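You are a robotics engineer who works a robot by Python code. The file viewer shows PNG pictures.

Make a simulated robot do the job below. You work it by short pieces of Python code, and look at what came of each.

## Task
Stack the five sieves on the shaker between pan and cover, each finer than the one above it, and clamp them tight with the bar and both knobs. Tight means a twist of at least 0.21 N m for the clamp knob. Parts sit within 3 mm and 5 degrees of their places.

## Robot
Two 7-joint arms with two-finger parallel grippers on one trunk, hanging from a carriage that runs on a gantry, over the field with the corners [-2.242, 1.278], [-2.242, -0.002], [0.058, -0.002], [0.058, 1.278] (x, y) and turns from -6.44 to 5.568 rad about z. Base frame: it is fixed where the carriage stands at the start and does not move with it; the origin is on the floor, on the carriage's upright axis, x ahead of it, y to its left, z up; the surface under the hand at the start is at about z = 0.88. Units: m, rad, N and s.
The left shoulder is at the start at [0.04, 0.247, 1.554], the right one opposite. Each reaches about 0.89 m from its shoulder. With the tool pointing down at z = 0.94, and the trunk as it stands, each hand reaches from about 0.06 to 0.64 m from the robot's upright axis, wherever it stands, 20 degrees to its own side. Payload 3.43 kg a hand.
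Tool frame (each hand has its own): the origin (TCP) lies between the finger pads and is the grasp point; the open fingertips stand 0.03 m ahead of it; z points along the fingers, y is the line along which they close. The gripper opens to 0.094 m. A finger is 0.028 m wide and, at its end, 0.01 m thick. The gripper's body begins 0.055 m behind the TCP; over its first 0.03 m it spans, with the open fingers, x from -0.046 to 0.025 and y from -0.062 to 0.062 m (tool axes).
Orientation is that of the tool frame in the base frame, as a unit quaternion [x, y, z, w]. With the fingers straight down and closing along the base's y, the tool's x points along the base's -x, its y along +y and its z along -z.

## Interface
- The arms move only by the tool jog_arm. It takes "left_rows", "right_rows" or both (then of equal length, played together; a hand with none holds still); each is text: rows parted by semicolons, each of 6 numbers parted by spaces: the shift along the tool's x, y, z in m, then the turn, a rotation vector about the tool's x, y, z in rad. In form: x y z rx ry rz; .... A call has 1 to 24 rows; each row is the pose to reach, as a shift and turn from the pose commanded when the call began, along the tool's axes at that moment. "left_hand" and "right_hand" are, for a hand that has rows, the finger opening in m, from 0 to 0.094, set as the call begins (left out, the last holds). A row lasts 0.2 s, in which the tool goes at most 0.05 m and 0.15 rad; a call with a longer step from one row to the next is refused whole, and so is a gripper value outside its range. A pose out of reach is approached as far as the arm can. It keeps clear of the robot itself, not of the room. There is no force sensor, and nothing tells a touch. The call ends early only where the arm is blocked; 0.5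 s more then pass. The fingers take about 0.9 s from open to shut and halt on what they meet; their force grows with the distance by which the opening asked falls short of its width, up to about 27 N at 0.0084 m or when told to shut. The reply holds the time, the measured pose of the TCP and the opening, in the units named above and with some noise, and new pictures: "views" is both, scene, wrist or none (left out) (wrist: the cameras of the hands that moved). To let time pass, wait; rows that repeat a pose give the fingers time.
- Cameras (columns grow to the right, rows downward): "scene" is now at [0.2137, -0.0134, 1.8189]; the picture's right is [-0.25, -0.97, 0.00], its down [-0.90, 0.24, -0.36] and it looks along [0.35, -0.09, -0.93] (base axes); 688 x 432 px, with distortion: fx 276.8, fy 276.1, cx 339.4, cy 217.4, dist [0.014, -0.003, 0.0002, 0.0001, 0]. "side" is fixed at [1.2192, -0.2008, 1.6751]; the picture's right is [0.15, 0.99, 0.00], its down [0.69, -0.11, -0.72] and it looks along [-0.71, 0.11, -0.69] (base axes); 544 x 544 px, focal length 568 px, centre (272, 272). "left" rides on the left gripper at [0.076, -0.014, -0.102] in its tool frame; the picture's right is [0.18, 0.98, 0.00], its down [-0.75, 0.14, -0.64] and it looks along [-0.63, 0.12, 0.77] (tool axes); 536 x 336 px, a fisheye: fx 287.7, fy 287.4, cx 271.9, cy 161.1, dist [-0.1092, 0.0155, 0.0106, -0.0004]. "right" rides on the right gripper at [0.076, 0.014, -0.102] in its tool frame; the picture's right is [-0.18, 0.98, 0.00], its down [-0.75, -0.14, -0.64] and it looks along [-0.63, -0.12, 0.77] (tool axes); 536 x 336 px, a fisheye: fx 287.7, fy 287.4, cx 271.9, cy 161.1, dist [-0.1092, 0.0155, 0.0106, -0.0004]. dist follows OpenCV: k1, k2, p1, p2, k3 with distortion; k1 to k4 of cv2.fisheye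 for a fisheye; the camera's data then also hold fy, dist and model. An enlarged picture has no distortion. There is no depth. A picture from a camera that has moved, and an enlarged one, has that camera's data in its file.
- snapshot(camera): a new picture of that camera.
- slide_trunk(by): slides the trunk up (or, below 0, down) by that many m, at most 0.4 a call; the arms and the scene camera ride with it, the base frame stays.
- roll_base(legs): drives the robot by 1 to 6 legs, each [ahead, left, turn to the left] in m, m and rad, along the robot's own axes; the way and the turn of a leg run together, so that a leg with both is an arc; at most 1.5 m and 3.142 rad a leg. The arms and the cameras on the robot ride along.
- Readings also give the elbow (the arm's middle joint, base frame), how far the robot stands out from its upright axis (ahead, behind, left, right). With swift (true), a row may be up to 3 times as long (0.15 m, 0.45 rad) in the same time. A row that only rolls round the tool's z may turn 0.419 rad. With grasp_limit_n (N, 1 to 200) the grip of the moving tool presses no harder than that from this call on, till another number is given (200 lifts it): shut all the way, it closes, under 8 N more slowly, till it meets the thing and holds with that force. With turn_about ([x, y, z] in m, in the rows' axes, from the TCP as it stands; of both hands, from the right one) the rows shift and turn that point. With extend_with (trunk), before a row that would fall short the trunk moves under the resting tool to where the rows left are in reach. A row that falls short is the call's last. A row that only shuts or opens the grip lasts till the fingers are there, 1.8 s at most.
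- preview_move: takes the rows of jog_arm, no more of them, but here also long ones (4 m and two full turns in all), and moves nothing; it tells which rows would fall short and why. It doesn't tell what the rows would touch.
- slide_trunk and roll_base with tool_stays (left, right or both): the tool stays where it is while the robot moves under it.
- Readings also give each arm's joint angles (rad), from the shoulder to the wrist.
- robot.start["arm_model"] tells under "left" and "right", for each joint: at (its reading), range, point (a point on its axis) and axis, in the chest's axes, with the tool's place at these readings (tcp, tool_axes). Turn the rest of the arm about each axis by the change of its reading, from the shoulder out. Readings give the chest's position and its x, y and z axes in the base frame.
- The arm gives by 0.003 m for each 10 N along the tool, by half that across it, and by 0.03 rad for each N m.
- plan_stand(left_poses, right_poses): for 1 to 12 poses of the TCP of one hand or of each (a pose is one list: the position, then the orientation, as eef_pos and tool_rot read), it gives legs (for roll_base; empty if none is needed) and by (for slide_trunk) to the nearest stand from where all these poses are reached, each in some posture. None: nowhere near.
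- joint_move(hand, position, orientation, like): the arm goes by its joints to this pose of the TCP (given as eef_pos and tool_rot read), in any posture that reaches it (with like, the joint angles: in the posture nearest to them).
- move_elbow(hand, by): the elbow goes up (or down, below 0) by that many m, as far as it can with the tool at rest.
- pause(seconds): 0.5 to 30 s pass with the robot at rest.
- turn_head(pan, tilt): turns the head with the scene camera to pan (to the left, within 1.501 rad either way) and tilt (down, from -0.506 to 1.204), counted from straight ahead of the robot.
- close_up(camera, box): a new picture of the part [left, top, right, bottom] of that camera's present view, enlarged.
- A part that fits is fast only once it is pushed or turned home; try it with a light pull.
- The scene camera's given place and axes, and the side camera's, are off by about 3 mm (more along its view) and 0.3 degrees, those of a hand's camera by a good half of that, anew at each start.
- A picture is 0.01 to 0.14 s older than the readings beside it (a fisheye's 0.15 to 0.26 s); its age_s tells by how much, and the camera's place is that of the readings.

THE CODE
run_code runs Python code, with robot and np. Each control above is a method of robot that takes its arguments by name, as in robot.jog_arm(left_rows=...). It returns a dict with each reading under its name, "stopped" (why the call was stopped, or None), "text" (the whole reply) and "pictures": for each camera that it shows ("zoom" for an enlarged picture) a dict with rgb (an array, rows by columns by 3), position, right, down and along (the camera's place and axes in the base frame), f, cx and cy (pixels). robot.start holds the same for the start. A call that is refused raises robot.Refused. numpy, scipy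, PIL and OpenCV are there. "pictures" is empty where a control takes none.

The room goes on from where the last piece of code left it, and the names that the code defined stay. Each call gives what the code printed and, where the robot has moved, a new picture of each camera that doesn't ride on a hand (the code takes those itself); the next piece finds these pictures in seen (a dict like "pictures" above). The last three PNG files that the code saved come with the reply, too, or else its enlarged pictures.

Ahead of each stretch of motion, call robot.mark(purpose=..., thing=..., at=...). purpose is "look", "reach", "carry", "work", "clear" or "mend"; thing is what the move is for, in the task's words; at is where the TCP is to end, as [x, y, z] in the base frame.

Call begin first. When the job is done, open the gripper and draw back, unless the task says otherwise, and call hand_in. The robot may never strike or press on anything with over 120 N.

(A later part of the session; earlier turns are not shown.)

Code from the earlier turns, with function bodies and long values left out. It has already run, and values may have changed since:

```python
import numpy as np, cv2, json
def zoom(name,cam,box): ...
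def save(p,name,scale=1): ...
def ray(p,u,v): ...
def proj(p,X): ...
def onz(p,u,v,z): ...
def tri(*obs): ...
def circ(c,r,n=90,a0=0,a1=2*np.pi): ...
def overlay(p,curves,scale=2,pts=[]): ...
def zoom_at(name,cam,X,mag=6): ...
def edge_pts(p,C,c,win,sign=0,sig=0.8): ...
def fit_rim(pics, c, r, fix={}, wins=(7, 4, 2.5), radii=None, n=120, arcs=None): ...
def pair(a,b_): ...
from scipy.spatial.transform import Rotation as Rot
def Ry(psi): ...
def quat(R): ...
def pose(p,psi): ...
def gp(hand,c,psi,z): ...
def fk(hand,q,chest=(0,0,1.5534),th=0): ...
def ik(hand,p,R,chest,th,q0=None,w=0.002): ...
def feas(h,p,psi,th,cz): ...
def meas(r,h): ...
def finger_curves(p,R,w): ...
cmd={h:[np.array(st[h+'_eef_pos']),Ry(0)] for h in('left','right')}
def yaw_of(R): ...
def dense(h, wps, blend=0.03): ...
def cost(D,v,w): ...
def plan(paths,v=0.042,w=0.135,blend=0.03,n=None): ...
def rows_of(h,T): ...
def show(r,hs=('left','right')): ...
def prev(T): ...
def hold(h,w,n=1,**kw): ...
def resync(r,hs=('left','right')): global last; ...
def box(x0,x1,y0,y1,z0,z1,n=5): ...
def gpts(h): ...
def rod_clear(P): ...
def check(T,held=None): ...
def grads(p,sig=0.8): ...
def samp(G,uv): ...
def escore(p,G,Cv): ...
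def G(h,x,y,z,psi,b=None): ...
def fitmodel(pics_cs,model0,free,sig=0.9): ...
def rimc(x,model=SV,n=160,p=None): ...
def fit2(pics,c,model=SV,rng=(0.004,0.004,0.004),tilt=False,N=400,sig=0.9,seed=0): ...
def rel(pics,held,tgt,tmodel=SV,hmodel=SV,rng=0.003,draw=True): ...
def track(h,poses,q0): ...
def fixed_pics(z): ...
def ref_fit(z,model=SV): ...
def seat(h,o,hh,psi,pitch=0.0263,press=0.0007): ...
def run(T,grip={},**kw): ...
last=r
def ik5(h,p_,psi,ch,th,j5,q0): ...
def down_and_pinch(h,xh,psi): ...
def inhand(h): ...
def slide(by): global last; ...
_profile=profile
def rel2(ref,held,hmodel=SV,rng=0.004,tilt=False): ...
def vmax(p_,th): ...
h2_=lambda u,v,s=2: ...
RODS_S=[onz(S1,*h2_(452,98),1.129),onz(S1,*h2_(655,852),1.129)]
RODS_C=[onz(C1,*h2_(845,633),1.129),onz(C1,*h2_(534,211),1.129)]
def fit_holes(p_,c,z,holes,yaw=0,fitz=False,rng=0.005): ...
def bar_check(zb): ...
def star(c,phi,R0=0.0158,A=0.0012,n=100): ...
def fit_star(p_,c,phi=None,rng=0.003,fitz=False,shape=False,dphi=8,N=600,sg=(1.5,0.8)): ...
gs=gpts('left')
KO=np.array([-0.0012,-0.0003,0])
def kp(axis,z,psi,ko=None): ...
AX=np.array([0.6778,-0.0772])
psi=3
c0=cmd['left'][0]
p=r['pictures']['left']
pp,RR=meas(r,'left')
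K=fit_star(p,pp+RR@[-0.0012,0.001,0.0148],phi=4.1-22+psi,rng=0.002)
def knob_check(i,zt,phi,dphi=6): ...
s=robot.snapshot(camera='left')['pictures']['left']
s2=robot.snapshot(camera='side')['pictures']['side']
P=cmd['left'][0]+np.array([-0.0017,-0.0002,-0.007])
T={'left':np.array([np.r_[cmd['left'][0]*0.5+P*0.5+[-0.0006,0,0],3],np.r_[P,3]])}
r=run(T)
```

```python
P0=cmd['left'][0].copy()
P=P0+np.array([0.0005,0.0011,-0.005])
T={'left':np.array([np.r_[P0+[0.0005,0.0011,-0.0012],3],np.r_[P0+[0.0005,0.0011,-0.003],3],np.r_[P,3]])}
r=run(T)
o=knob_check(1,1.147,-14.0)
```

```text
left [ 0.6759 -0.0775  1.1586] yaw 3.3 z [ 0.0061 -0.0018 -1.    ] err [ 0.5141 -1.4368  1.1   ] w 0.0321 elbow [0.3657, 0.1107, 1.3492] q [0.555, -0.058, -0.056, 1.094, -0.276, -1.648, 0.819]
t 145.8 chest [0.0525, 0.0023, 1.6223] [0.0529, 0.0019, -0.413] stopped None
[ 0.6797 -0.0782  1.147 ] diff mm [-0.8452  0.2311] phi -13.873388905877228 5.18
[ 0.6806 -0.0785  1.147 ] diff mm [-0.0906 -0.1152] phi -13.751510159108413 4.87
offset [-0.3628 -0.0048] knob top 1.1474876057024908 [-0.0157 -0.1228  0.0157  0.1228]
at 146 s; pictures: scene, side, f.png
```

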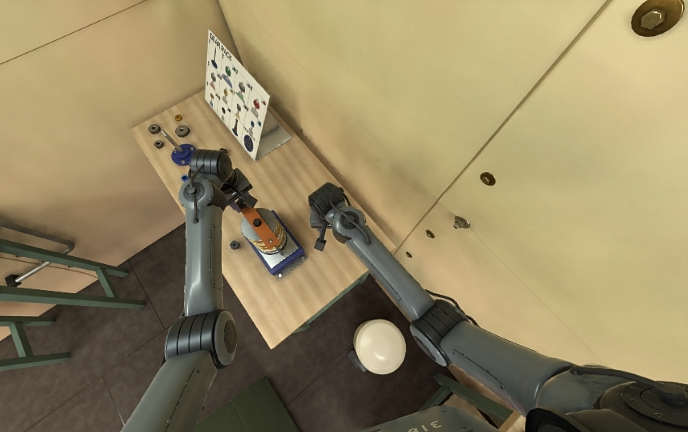

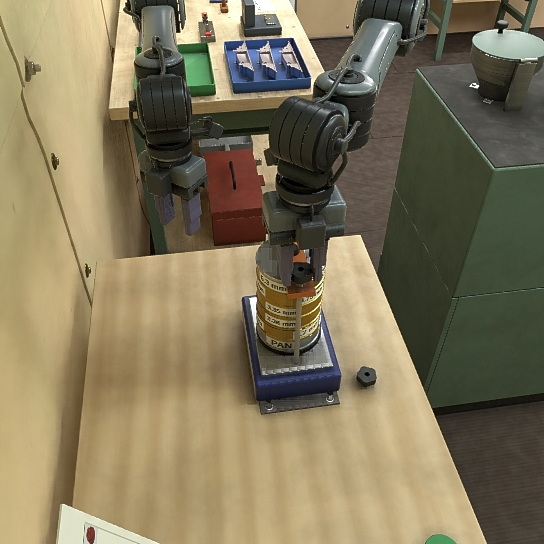

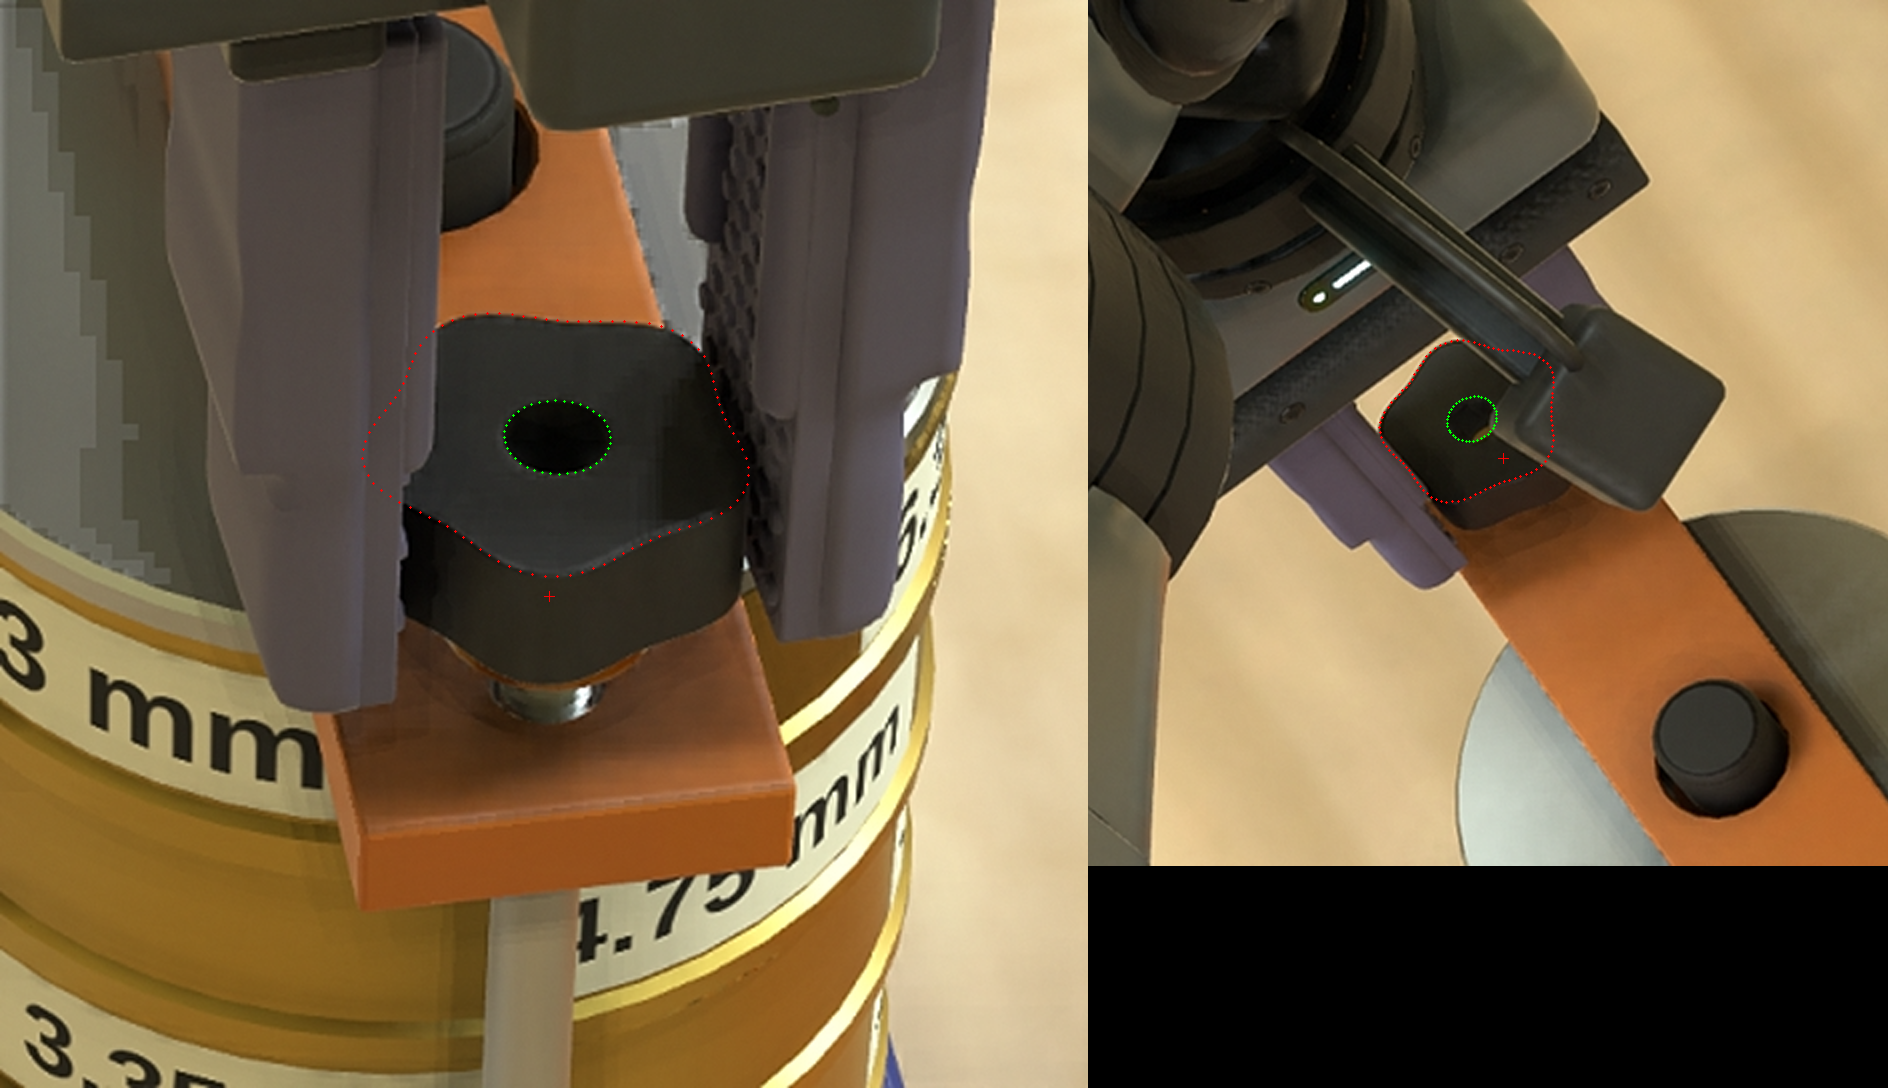

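```python
P0=cmd['left'][0].copy()
T={'left':np.array([np.r_[P0+[0.0002,0,-0.0018],3],np.r_[P0+[0.0003,0,-0.0035],3]])}
r=run(T)
o=knob_check(1,1.145,-14.0)
```

```text
left [ 0.6771 -0.0768  1.1563] yaw 3.3 z [ 0.0061 -0.0018 -1.    ] err [ 1.4141 -0.7368  2.3   ] w 0.0321 elbow [0.3657, 0.1107, 1.3492] q [0.557, -0.056, -0.056, 1.084, -0.274, -1.639, 0.819]
t 146.3 chest [0.0527, 0.0022, 1.6224] [0.0529, 0.0019, -0.413] stopped None
[ 0.6818 -0.0785  1.145 ] diff mm [ 1.319  -0.0475] phi -14.458958556079834 5.11
[ 0.6808 -0.0788  1.145 ] diff mm [ 0.08   -0.3625] phi -13.878571952767297 4.83
offset [ 0.5432 -0.1109] knob top 1.1442642338936542 [-0.0299 -0.2331  0.0299  0.2331]
at 146 s; pictures: scene, side, f.png
```

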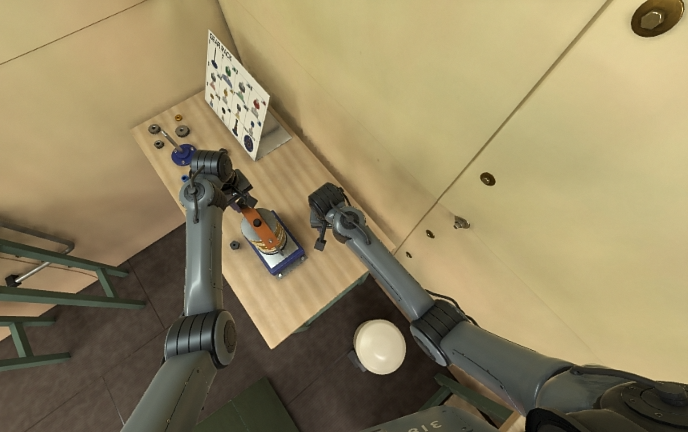

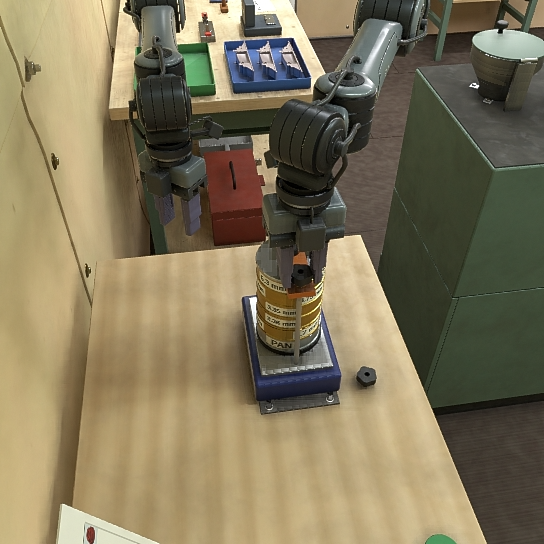

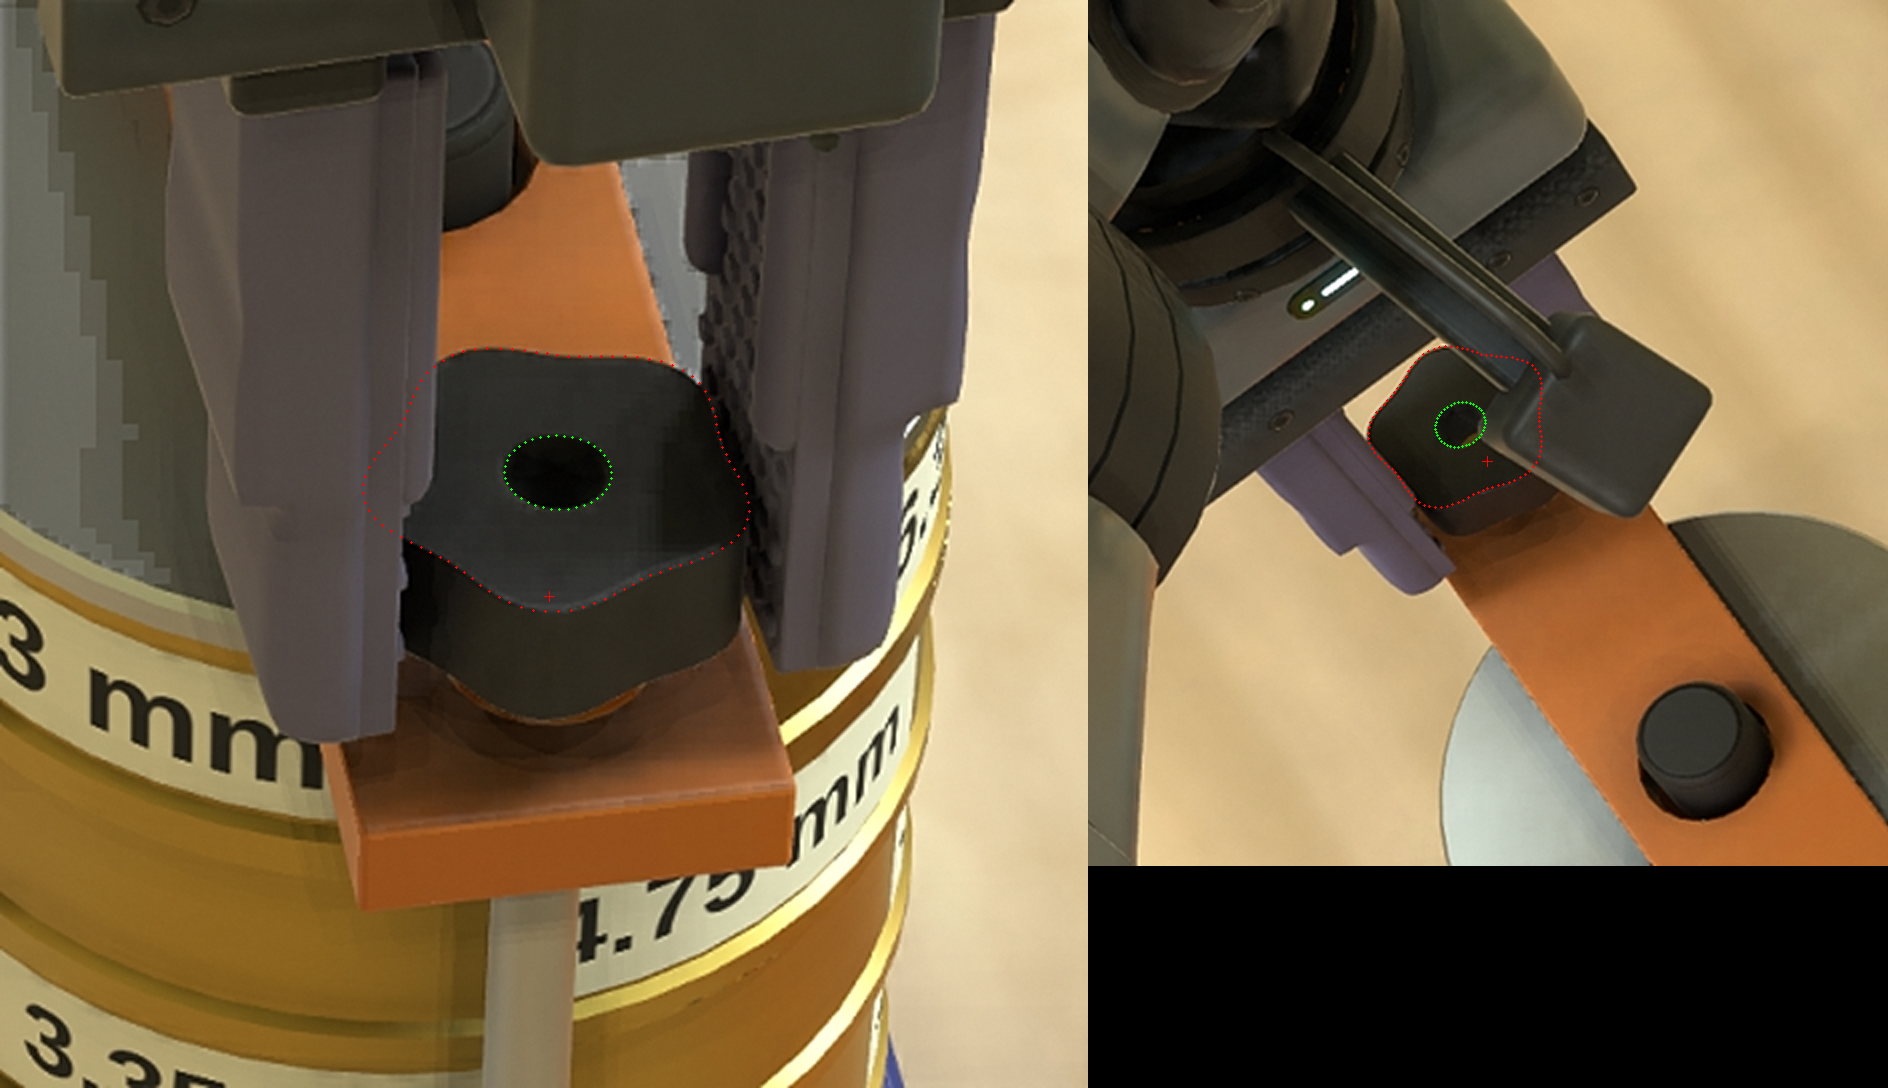

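```python
P0=cmd['left'][0].copy()
T={'left':np.array([np.r_[P0+[-0.0002,0,-0.0016],3],np.r_[P0+[-0.0003,0,-0.0032],3]])}
r=run(T)
o=knob_check(1,1.143,-14.0)
```

```text
left [ 0.6771 -0.0768  1.1563] yaw 3.3 z [ 0.0061 -0.0018 -1.    ] err [ 1.7141 -0.7368  5.5   ] w 0.0321 elbow [0.3657, 0.1107, 1.3492] q [0.555, -0.056, -0.058, 1.086, -0.272, -1.639, 0.819]
t 147.0 chest [0.0529, 0.0024, 1.6224] [0.0529, 0.0019, -0.413] stopped None
[ 0.6798 -0.0781  1.143 ] diff mm [-0.704  0.314] phi -14.171762334841961 5.15
[ 0.6819 -0.0786  1.143 ] diff mm [ 1.198  -0.1803] phi -13.729315067808324 4.88
offset [ 0.5035 -0.0874] knob top 1.1442067420276127 [-0.0158 -0.1231  0.0158  0.1231]
at 147 s; pictures: scene, side, f.png
```

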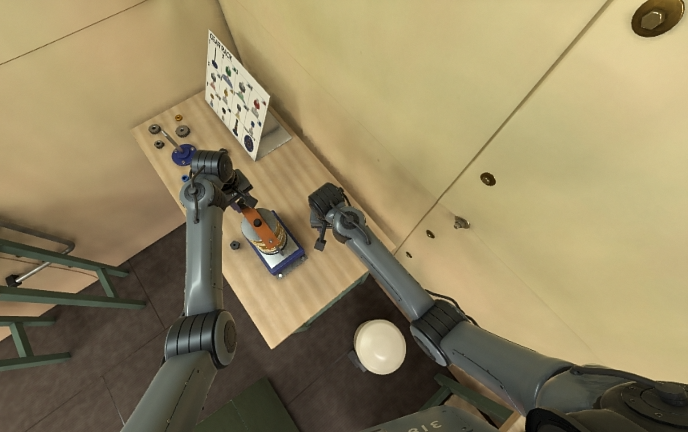

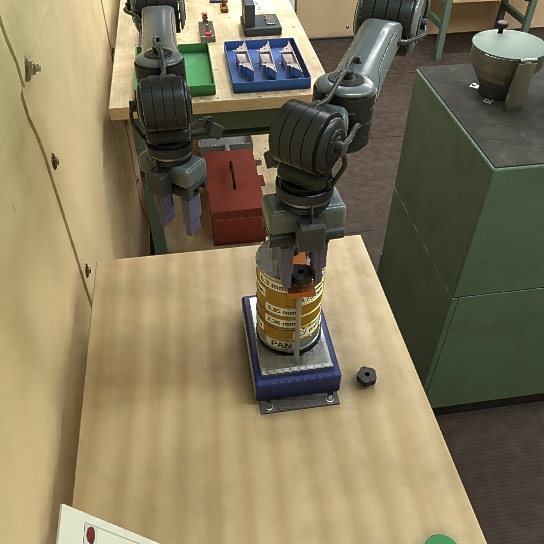

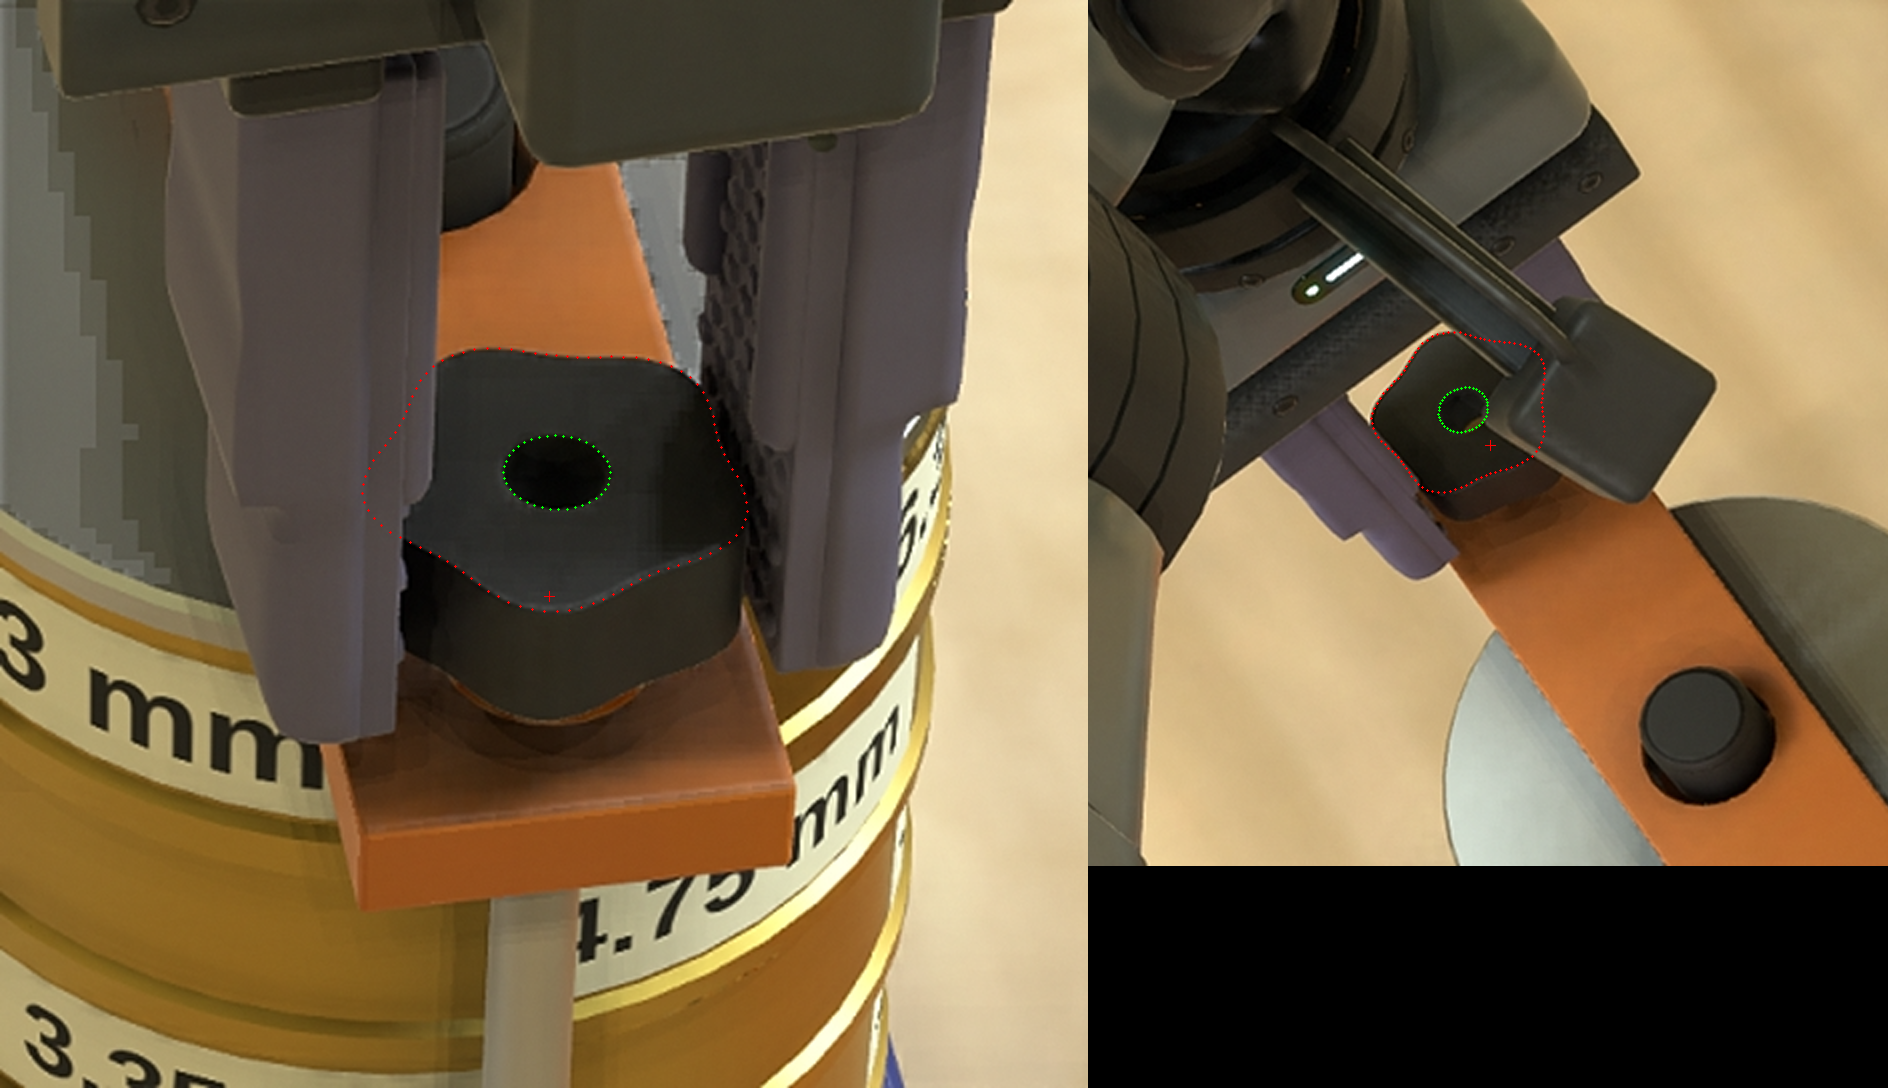

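```python
def turn_rows(deg,step=0.3,dz=0.0,ease=(0.45,),tail=(0.5,)):
    # clockwise from above for deg>0 (positive about tool z)
    a=np.radians(abs(deg));n=1
    def pr(n):
        s=np.ones(n)
        for i,e in enumerate(ease):
            if i<n: s[i]=min(s[i],e)
        for i,e in enumerate(tail):
            if i<n: s[-1-i]=min(s[-1-i],e)
        return np.cumsum(s)
    while pr(n)[-1]*step<a: n+=1
    f=pr(n)/pr(n)[-1]
    return [[0,0,dz*x,0,0,np.sign(deg)*a*x] for x in f]
def txt(rows): return ';'.join(' '.join(f'{x:.5f}' for x in r_) for r_ in rows)
def do_rows(h,rows,about=None,quiet=False,**kw):
    global last
    t=robot.preview_move(**{h+'_rows':txt(rows)})['text']
    if 'every row is in reach' not in t: raise RuntimeError(t)
    if about is not None: kw['turn_about']=list(about)
    r=robot.jog_arm(**{h+'_rows':txt(rows)},**kw);last=r
    p,R=cmd[h];e=np.array(rows[-1],float);R2=R@Rot.from_rotvec(e[3:]).as_matrix();ab=np.zeros(3) if about is None else np.array(about,float)
    cmd[h]=[p+R@(ab+e[:3])-R2@ab,R2]
    if r['stopped']: print(r['text'])
    if not quiet: show(r,(h,))
    return r
rows=turn_rows(200)
print(len(rows),robot.preview_move(left_rows=txt(rows))['text'])
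print([ (j['at'],j['range']) for j in robot.start['arm_model']['left']['joints']] if 'joints' in robot.start['arm_model']['left'] else robot.start['arm_model']['left'])
```

```text
13 every row is in reach
{'at': [0.78051, -0.20263, -0.07837, 1.12033, -0.25307, -1.92772, 0.43651], 'range': [[-1.15192, 2.96706], [-0.40143, 2.56563], [-2.56563, 2.56563], [0.03491, 2.51327], [-1.46608, 1.46608], [-2.00713, 2.00713], [-3.00197, 3.00197]], 'point': [[0.04, 0.1732, 0.0], [0.04, 0.2462, 0.0], [0.11, 0.2257, -0.0707], [0.2953, 0.1756, -0.2135], [0.5678, 0.1266, -0.147], [0.6342, 0.0957, -0.1197], [0.6342, 0.0957, -0.1747]], 'axis': [[0.0, -1.0, 0.0], [0.7106, 0.0, 0.7036], [-0.6892, 0.2013, 0.6961], [-0.1968, -0.9765, 0.0875], [-0.3168, 0.1478, 0.9369], [-0.4228, -0.9062, 0.0], [-0.0001, 0.0, 1.0]], 'slides': [False, False, False, False, False, False, False], 'tcp': [0.6342, 0.0957, -0.3097], 'tool_axes': [[-1.0, 0.0001, -0.0001], [0.0001, 1.0, 0.0], [0.0001, 0.0, -1.0]]}
at 147 s; pictures: scene, side
```

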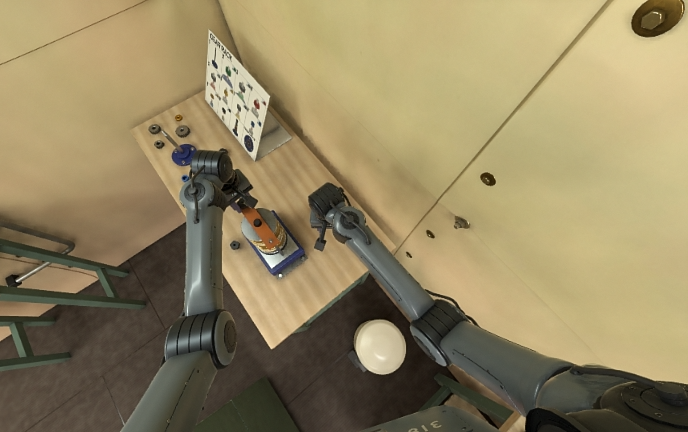

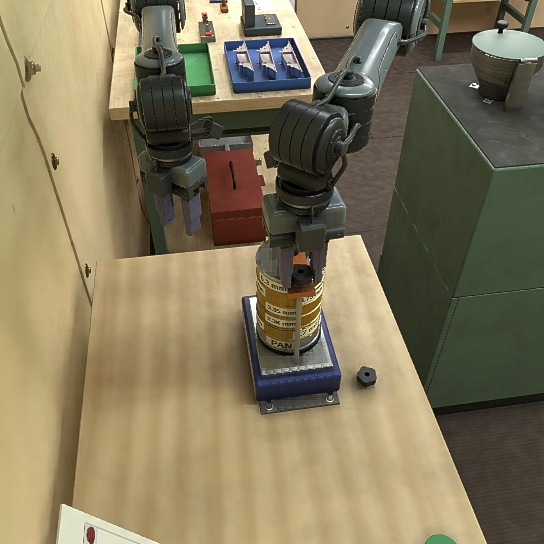

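```python
w0=zoom_at('w0','left',meas(last,'left')[0]+[0,0,-0.018],3)
robot.mark(purpose='work',thing='clamp knob',at=[0.677,-0.0775,1.154])
KO=np.array([-0.0007,0,0])
try:
    r=do_rows('left',rows,about=KO)
except robot.Refused as e:
    print('refused',e)
print(last['text'])
w1=zoom_at('w1','left',meas(last,'left')[0]+[0,0,-0.018],3)
a=zoom_at('t1','side',[RODS_S[1][0],-.078,1.135],8)
save(np.vstack([w0['rgb'],w1['rgb']]),'w',0.6);save(a,'a',0.8)
```

```text
left [ 0.6782 -0.0777  1.1543] yaw 163.1 z [-0.0003 -0.002  -1.    ] err [ 1.4456 -1.4688  3.5   ] w 0.0321 elbow [0.4613, 0.1295, 1.4439] q [0.927, 0.147, -0.531, 0.623, -1.353, -1.054, -1.47]
t 150.0 chest [0.0529, 0.0, 1.6202] [0.0529, 0.0019, -0.413] stopped None
time_s: 150.0
left_eef_pos: [0.6782, -0.0777, 1.1543]
left_tool_rot: [0.989, -0.147, 0.0, 0.001]
left_gripper_width: 0.0321
left_joint angles: [0.927, 0.147, -0.531, 0.623, -1.353, -1.054, -1.47]
left_elbow: [0.4613, 0.1295, 1.4439]
right_eef_pos: [0.4719, -0.2388, 1.1037]
right_tool_rot: [0.343, 0.939, -0.002, 0.001]
right_gripper_width: 0.0419
right_joint angles: [0.234, -0.098, -0.403, 1.379, -0.026, -1.632, 0.73]
right_elbow: [0.1087, -0.2404, 1.3005]
left joints allow a turn about the tool's z of: [2.618, -6.283]
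trunk travel left (down, up): [-0.775, 0.006]
robot x, y, heading: [0.0529, 0.0019, -0.413]
stands out: [0.707, 0.094, 0.353, 0.309]
chest position: [0.0529, 0.0, 1.6202]
chest axes: [[0.9172, -0.3983, 0.0005], [0.3983, 0.9172, 0.0002], [-0.0006, 0.0, 1.0]]
head pan, tilt: [-0.258, 1.204]
at 150 s; pictures: scene, side, w.png, a.png
```

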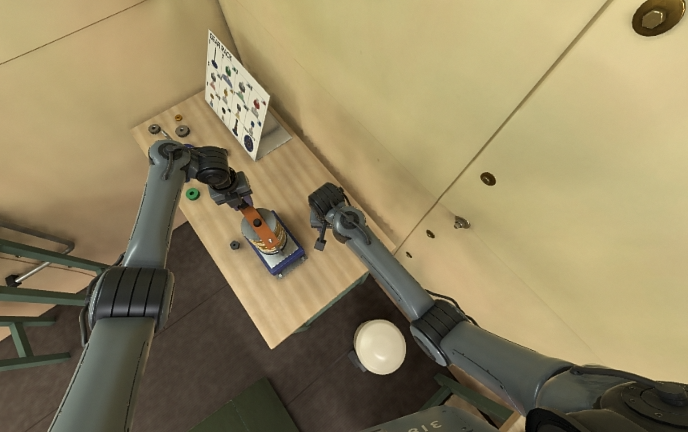

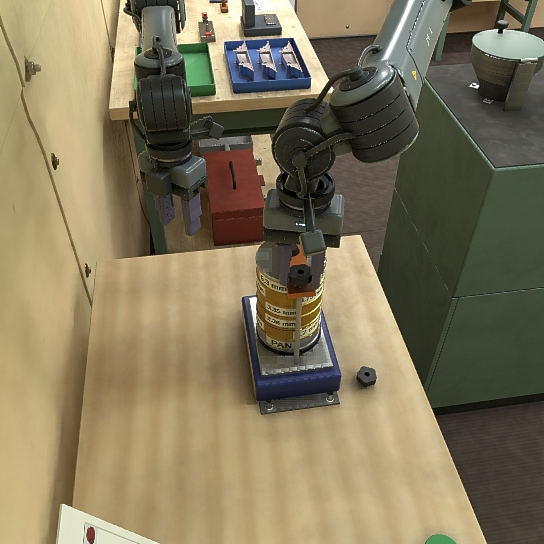

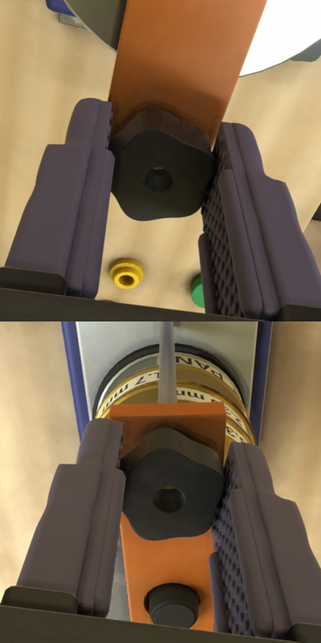

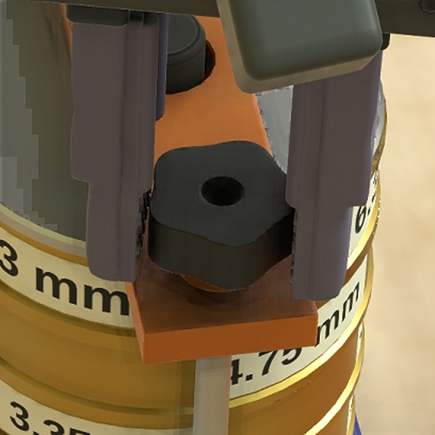

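```python
o=knob_check(1,1.143,2.0)
def side_knob(i,phi,zt,dphi=8):
    a=zoom_at('t1','side',[RODS_S[i][0],-.078,1.135],8)
    K=fit_star(a,[RODS_S[i][0],RODS_S[i][1],zt],phi=phi,rng=0.003,sg=(2.2,1.1),dphi=dphi)
    o=(K[0]-RODS_S[i])[:2];dd=K[0]-np.array(a['position']);k=dd[:2]/dd[2]
    dz=-o[0]/k[0]
    print('if on axis: top %.4f'%(zt+dz),'y off %.1f'%((o[1]+k[1]*dz)*1000),'phi %.1f'%K[1],K[4])
    return zt+dz,K,a
_=side_knob(1,2.0,1.143)
```

```text
[ 0.6804 -0.0783  1.143 ] diff mm [-0.092   0.1093] phi 2.5055785150360603 6.06
[ 0.6832 -0.0756  1.143 ] diff mm [2.4896 2.7984] phi 0.2531818190972883 3.03
offset [1.4893 1.2751] knob top 1.1443780834376167 [ 0.1859  1.4831 -0.1859 -1.4831]
if on axis: top 1.1431 y off 0.1 phi 2.5 6.07
at 150 s; pictures: f.png
```

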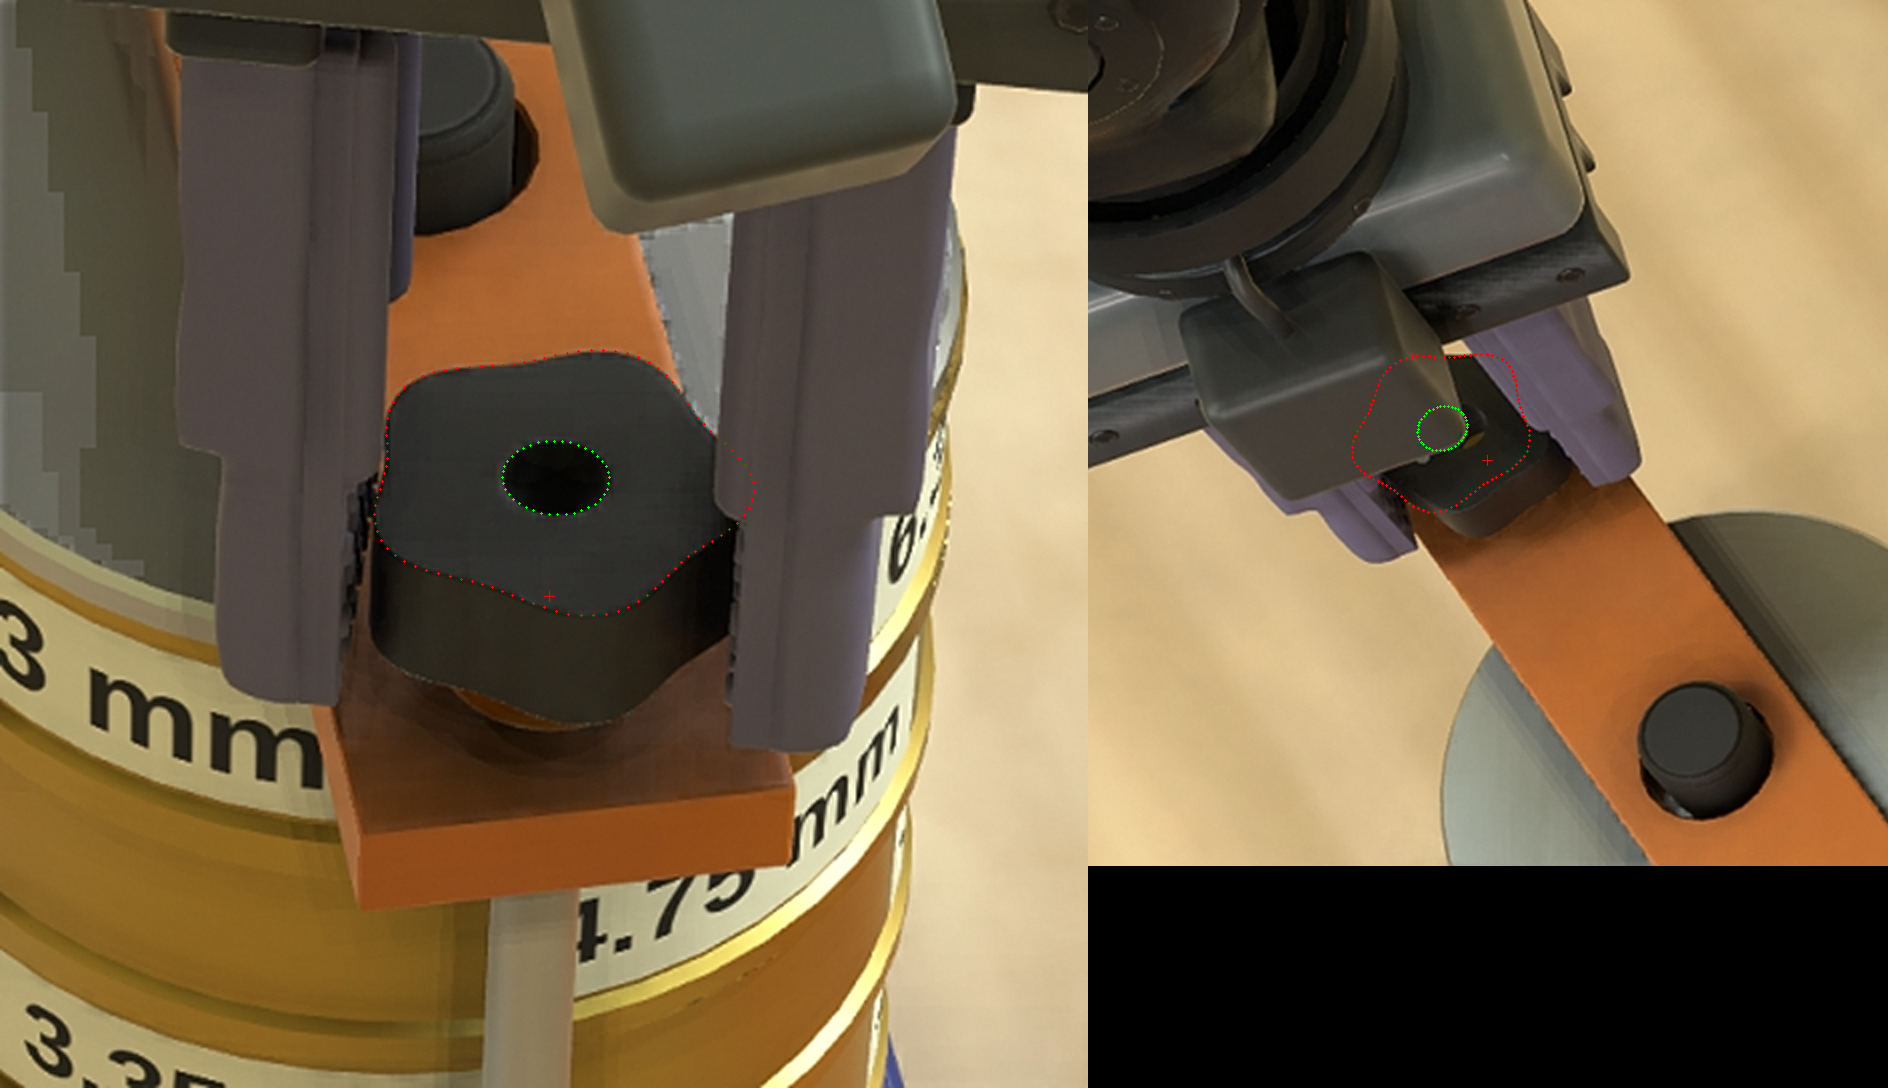

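```python
for d in (145,135,120,100,80):
    rows=turn_rows(d);t=robot.preview_move(left_rows=txt(rows))['text'];print(d,t)
    if 'every row is in reach' in t: break
d=min(d,135);rows=turn_rows(d)
r=do_rows('left',rows,about=KO)
print(r['left joints allow a turn about the tool\'s z of'] if 'left joints allow a turn about the tool\'s z of' in r else r['text'])
w1=zoom_at('w1','left',meas(last,'left')[0]+[0,0,-0.018],3)
z_,K,a=side_knob(1,2.5-d,1.1425)
save(w1,'w',0.8);save(overlay(a,K[2],2),'a',0.8)
```

```text
145 every row is in reach
left [ 0.6768 -0.0788  1.1542] yaw 27.9 z [-0.0039 -0.001  -1.    ] err [ 1.3331 -2.4448  3.4   ] w 0.0321 elbow [0.5071, 0.1141, 1.5579] q [1.428, 0.195, -2.133, 0.869, -1.014, 0.255, -3.03]
t 152.5 chest [0.0528, -0.0001, 1.6202] [0.0529, 0.0018, -0.413] stopped None
[0.175, -6.283]
if on axis: top 1.1425 y off 0.3 phi -133.0 3.36
at 152 s; pictures: scene, side, w.png, a.png
```

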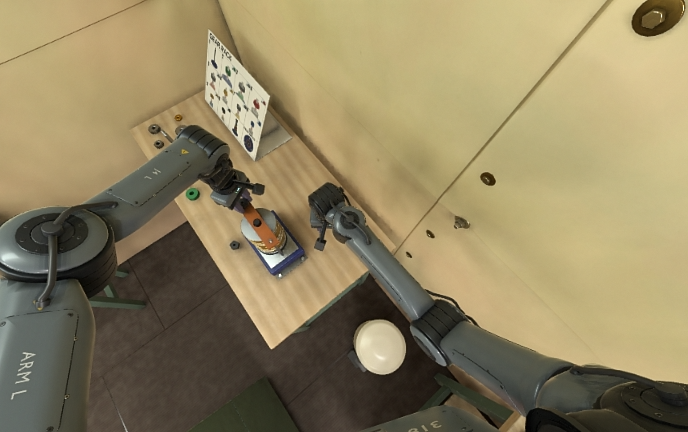

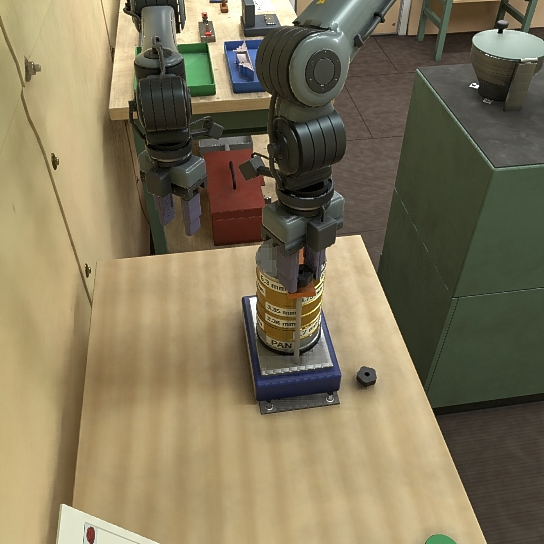

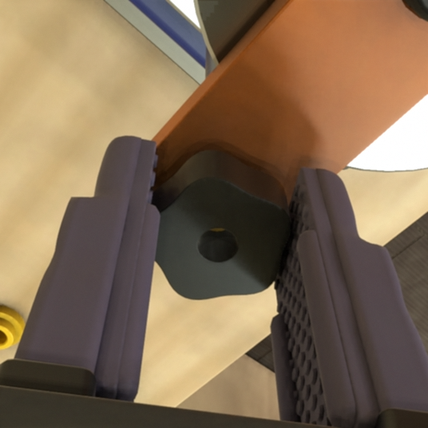

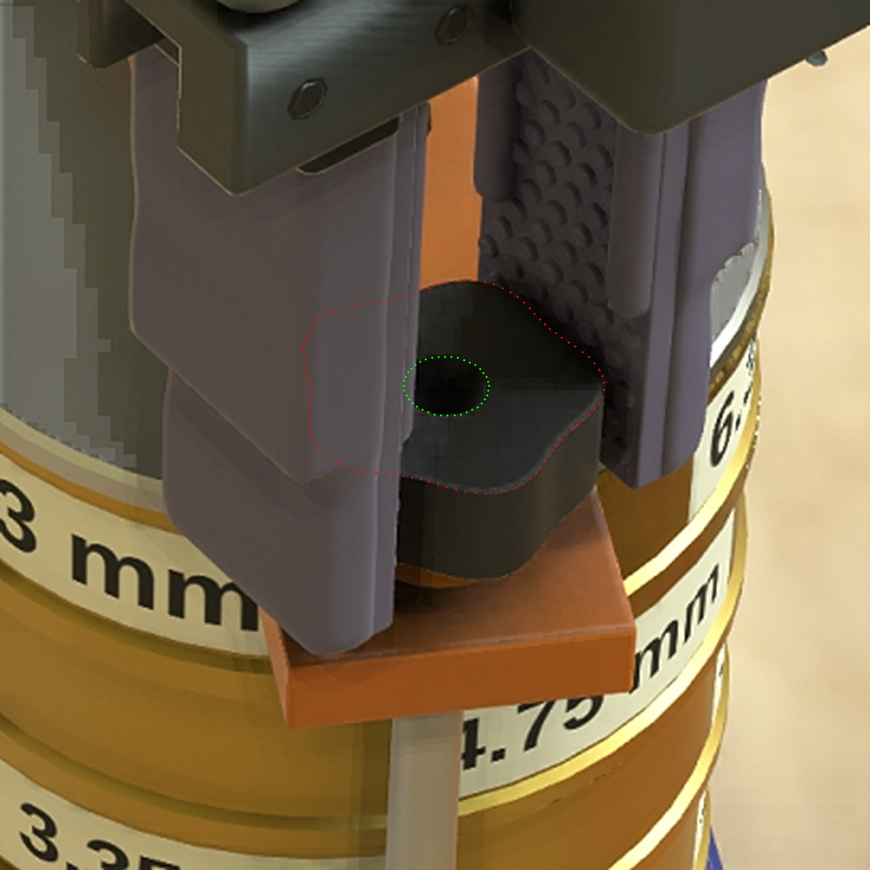

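```python
robot.mark(purpose='work',thing='clamp knob',at=[0.677,-0.0775,1.153])
rows=turn_rows(-430,step=0.41,ease=(0.6,),tail=(0.5,));print(len(rows),robot.preview_move(left_rows=txt(rows))['text'])
r=do_rows('left',[[0,0,-0.001,0,0,0]][:0]+[[0,0,0,0,0,0]],left_hand=0.05)
if r['left_gripper_width']>0.044:
    r=do_rows('left',rows,about=KO)
    print(r['text'])
w1=zoom_at('w1','left',meas(last,'left')[0]+[0,0,-0.018],3)
z_,K,a=side_knob(1,11,1.1425)
save(w1,'w',0.8);save(overlay(a,K[2],2),'a',0.8)
```

```text
Traceback (most recent call last):
  File "code88", line 2, in <module>
    rows=turn_rows(-430,step=0.41,ease=(0.6,),tail=(0.5,));print(len(rows),robot.preview_move(left_rows=txt(rows))['text'])
                                                                           ~~~~~~~~~~~~~~~~~~^^^^^^^^^^^^^^^^^^^^^
Refused: -7.30845 is not a number from -6.98132 to 6.98132
at 152 s; pictures: none, as the robot has not moved
```

```python
rows=turn_rows(-398,step=0.41,ease=(0.6,),tail=(0.5,));print(len(rows),robot.preview_move(left_rows=txt(rows))['text'])
r=do_rows('left',[[0,0,0,0,0,0]],left_hand=0.05)
if r['left_gripper_width']>0.044:
    r=do_rows('left',rows,about=KO)
    print(r['text'])
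w1=zoom_at('w1','left',meas(last,'left')[0]+[0,0,-0.018],3)
z_,K,a=side_knob(1,11,1.1425)
save(w1,'w',0.8);save(overlay(a,K[2],2),'a',0.8)
```

```text
18 every row is in reach
left [ 0.6758 -0.0773  1.1508] yaw 27.9 z [-0.0019 -0.0005 -1.    ] err [ 0.3331 -0.9448  0.    ] w 0.05 elbow [0.51, 0.1135, 1.5536] q [1.421, 0.192, -2.136, 0.862, -1.007, 0.255, -3.03]
t 153.1 chest [0.0526, 0.0, 1.6202] [0.0529, 0.0019, -0.413] stopped None
left [ 0.6754 -0.0773  1.1504] yaw 65.9 z [-0.0017 -0.0011 -1.    ] err [-0.4003 -0.6339 -0.4   ] w 0.05 elbow [0.4511, 0.1271, 1.4274] q [0.857, 0.115, -0.36, 0.663, -1.299, -1.213, 3.0]
t 157.2 chest [0.053, 0.0009, 1.6224] [0.0529, 0.0019, -0.413] stopped None
time_s: 157.2
left_eef_pos: [0.6754, -0.0773, 1.1504]
left_tool_rot: [-0.544, 0.839, 0.0, -0.001]
left_gripper_width: 0.05
left_joint angles: [0.857, 0.115, -0.36, 0.663, -1.299, -1.213, 3.0]
left_elbow: [0.4511, 0.1271, 1.4274]
right_eef_pos: [0.47, -0.2383, 1.1033]
right_tool_rot: [0.343, 0.939, -0.002, 0.001]
right_gripper_width: 0.0419
right_joint angles: [0.236, -0.099, -0.403, 1.377, -0.026, -1.628, 0.73]
right_elbow: [0.1047, -0.2408, 1.3014]
left joints allow a turn about the tool's z of: [6.283, -2.793]
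trunk travel left (down, up): [-0.775, 0.006]
robot x, y, heading: [0.0529, 0.0019, -0.413]
stands out: [0.651, 0.094, 0.341, 0.309]
chest position: [0.053, 0.0009, 1.6224]
chest axes: [[0.9173, -0.3983, 0.0001], [0.3983, 0.9173, 0.0001], [-0.0001, 0.0, 1.0]]
head pan, tilt: [-0.258, 1.204]
if on axis: top 1.1425 y off 0.3 phi 9.8 2.28
at 157 s; pictures: scene, side, w.png, a.png
```

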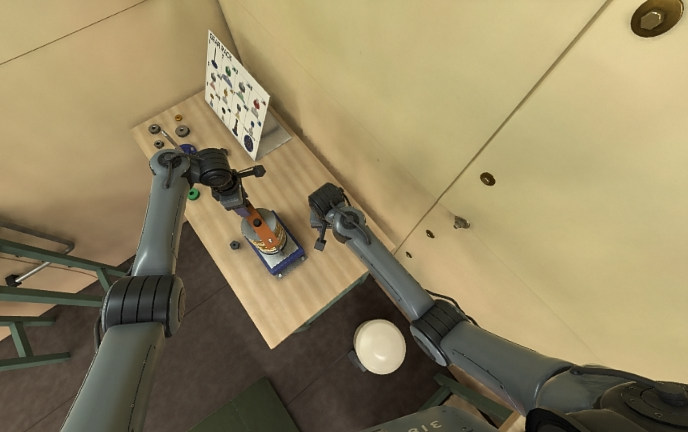

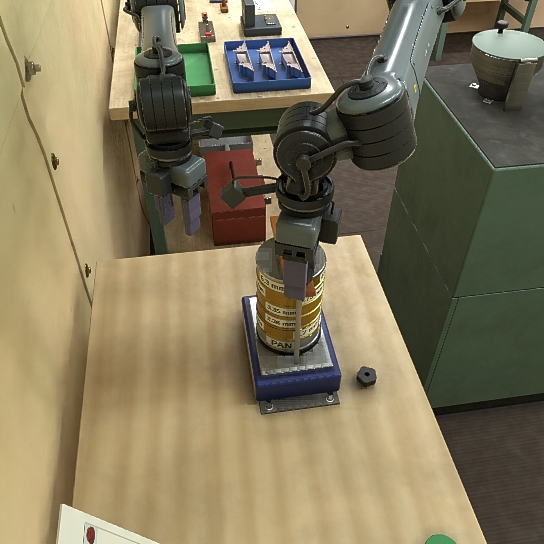

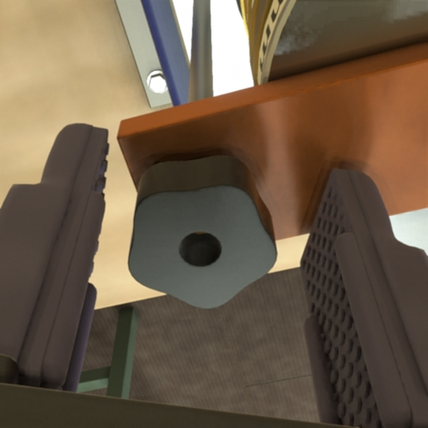

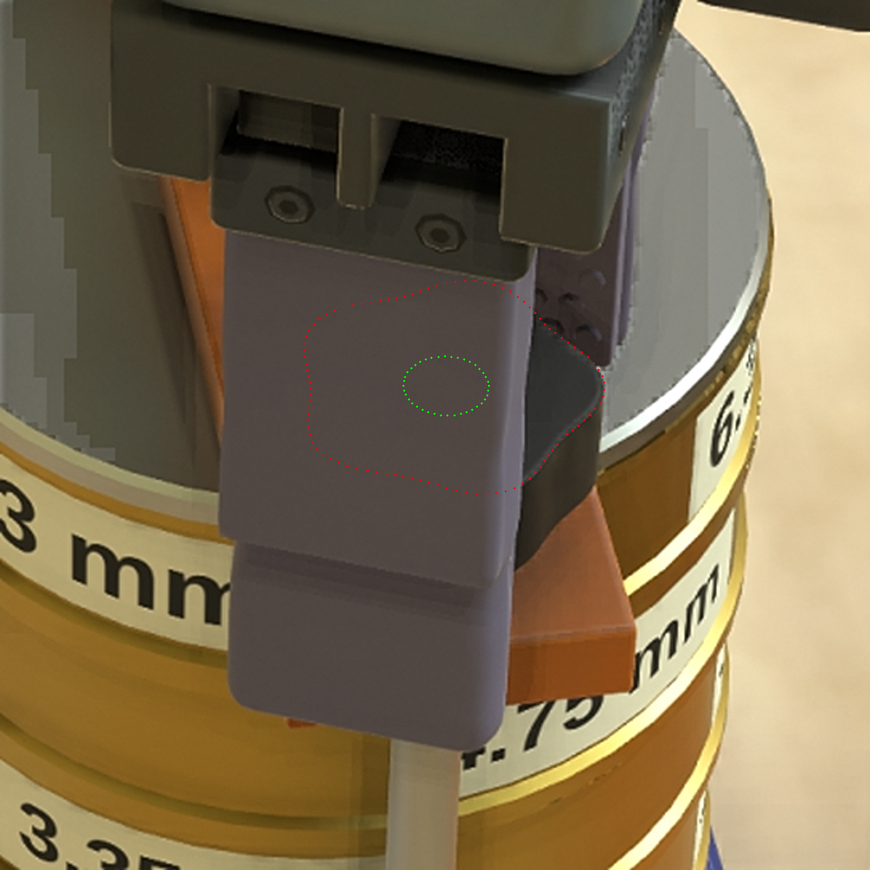

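```python
def in_hand(phi,zt=None,dphi=10,mag=3,rng=0.003):
    p,R=meas(last,'left')
    w=zoom_at('w1','left',p+[0,0,-0.012],mag)
    zt=p[2]-0.010 if zt is None else zt
    K=fit_star(w,[p[0],p[1],zt],phi=phi,rng=rng,fitz=True,dphi=dphi,sg=(2.0,1.0))
    print('knob',K[0],'in tool mm',R.T@(K[0]-p)*1000,'phi %.1f'%K[1],'rel to hand %.1f'%((K[1]-yaw_of(R))%72),K[4])
    return K,w
K,w=in_hand(10.5,1.141)
save(overlay(w,K[2],2),'w')
for zt in (1.140,1.141,1.142):
    K=fit_star(w,[0.677,-0.0775,zt],phi=10.5,rng=0.003,sg=(2,1));p,R=meas(last,'left');print(K[0],R.T@(K[0]-p)*1000,K[1],K[4])
```

```text
knob [ 0.6785 -0.0779  1.1417] in tool mm [-0.7494 -3.0536  8.7002] phi 12.1 rel to hand 18.2 7.51
[ 0.6787 -0.0767  1.14  ] [-1.9472 -2.7787 10.3937] 13.436611297872414 6.76
[ 0.6786 -0.0774  1.141 ] [-1.225  -2.9765  9.3947] 12.2469323116881 7.34
[ 0.6784 -0.0781  1.142 ] [-0.5341 -3.0908  8.3958] 12.083223206577038 7.47
at 157 s; pictures: w.png
```

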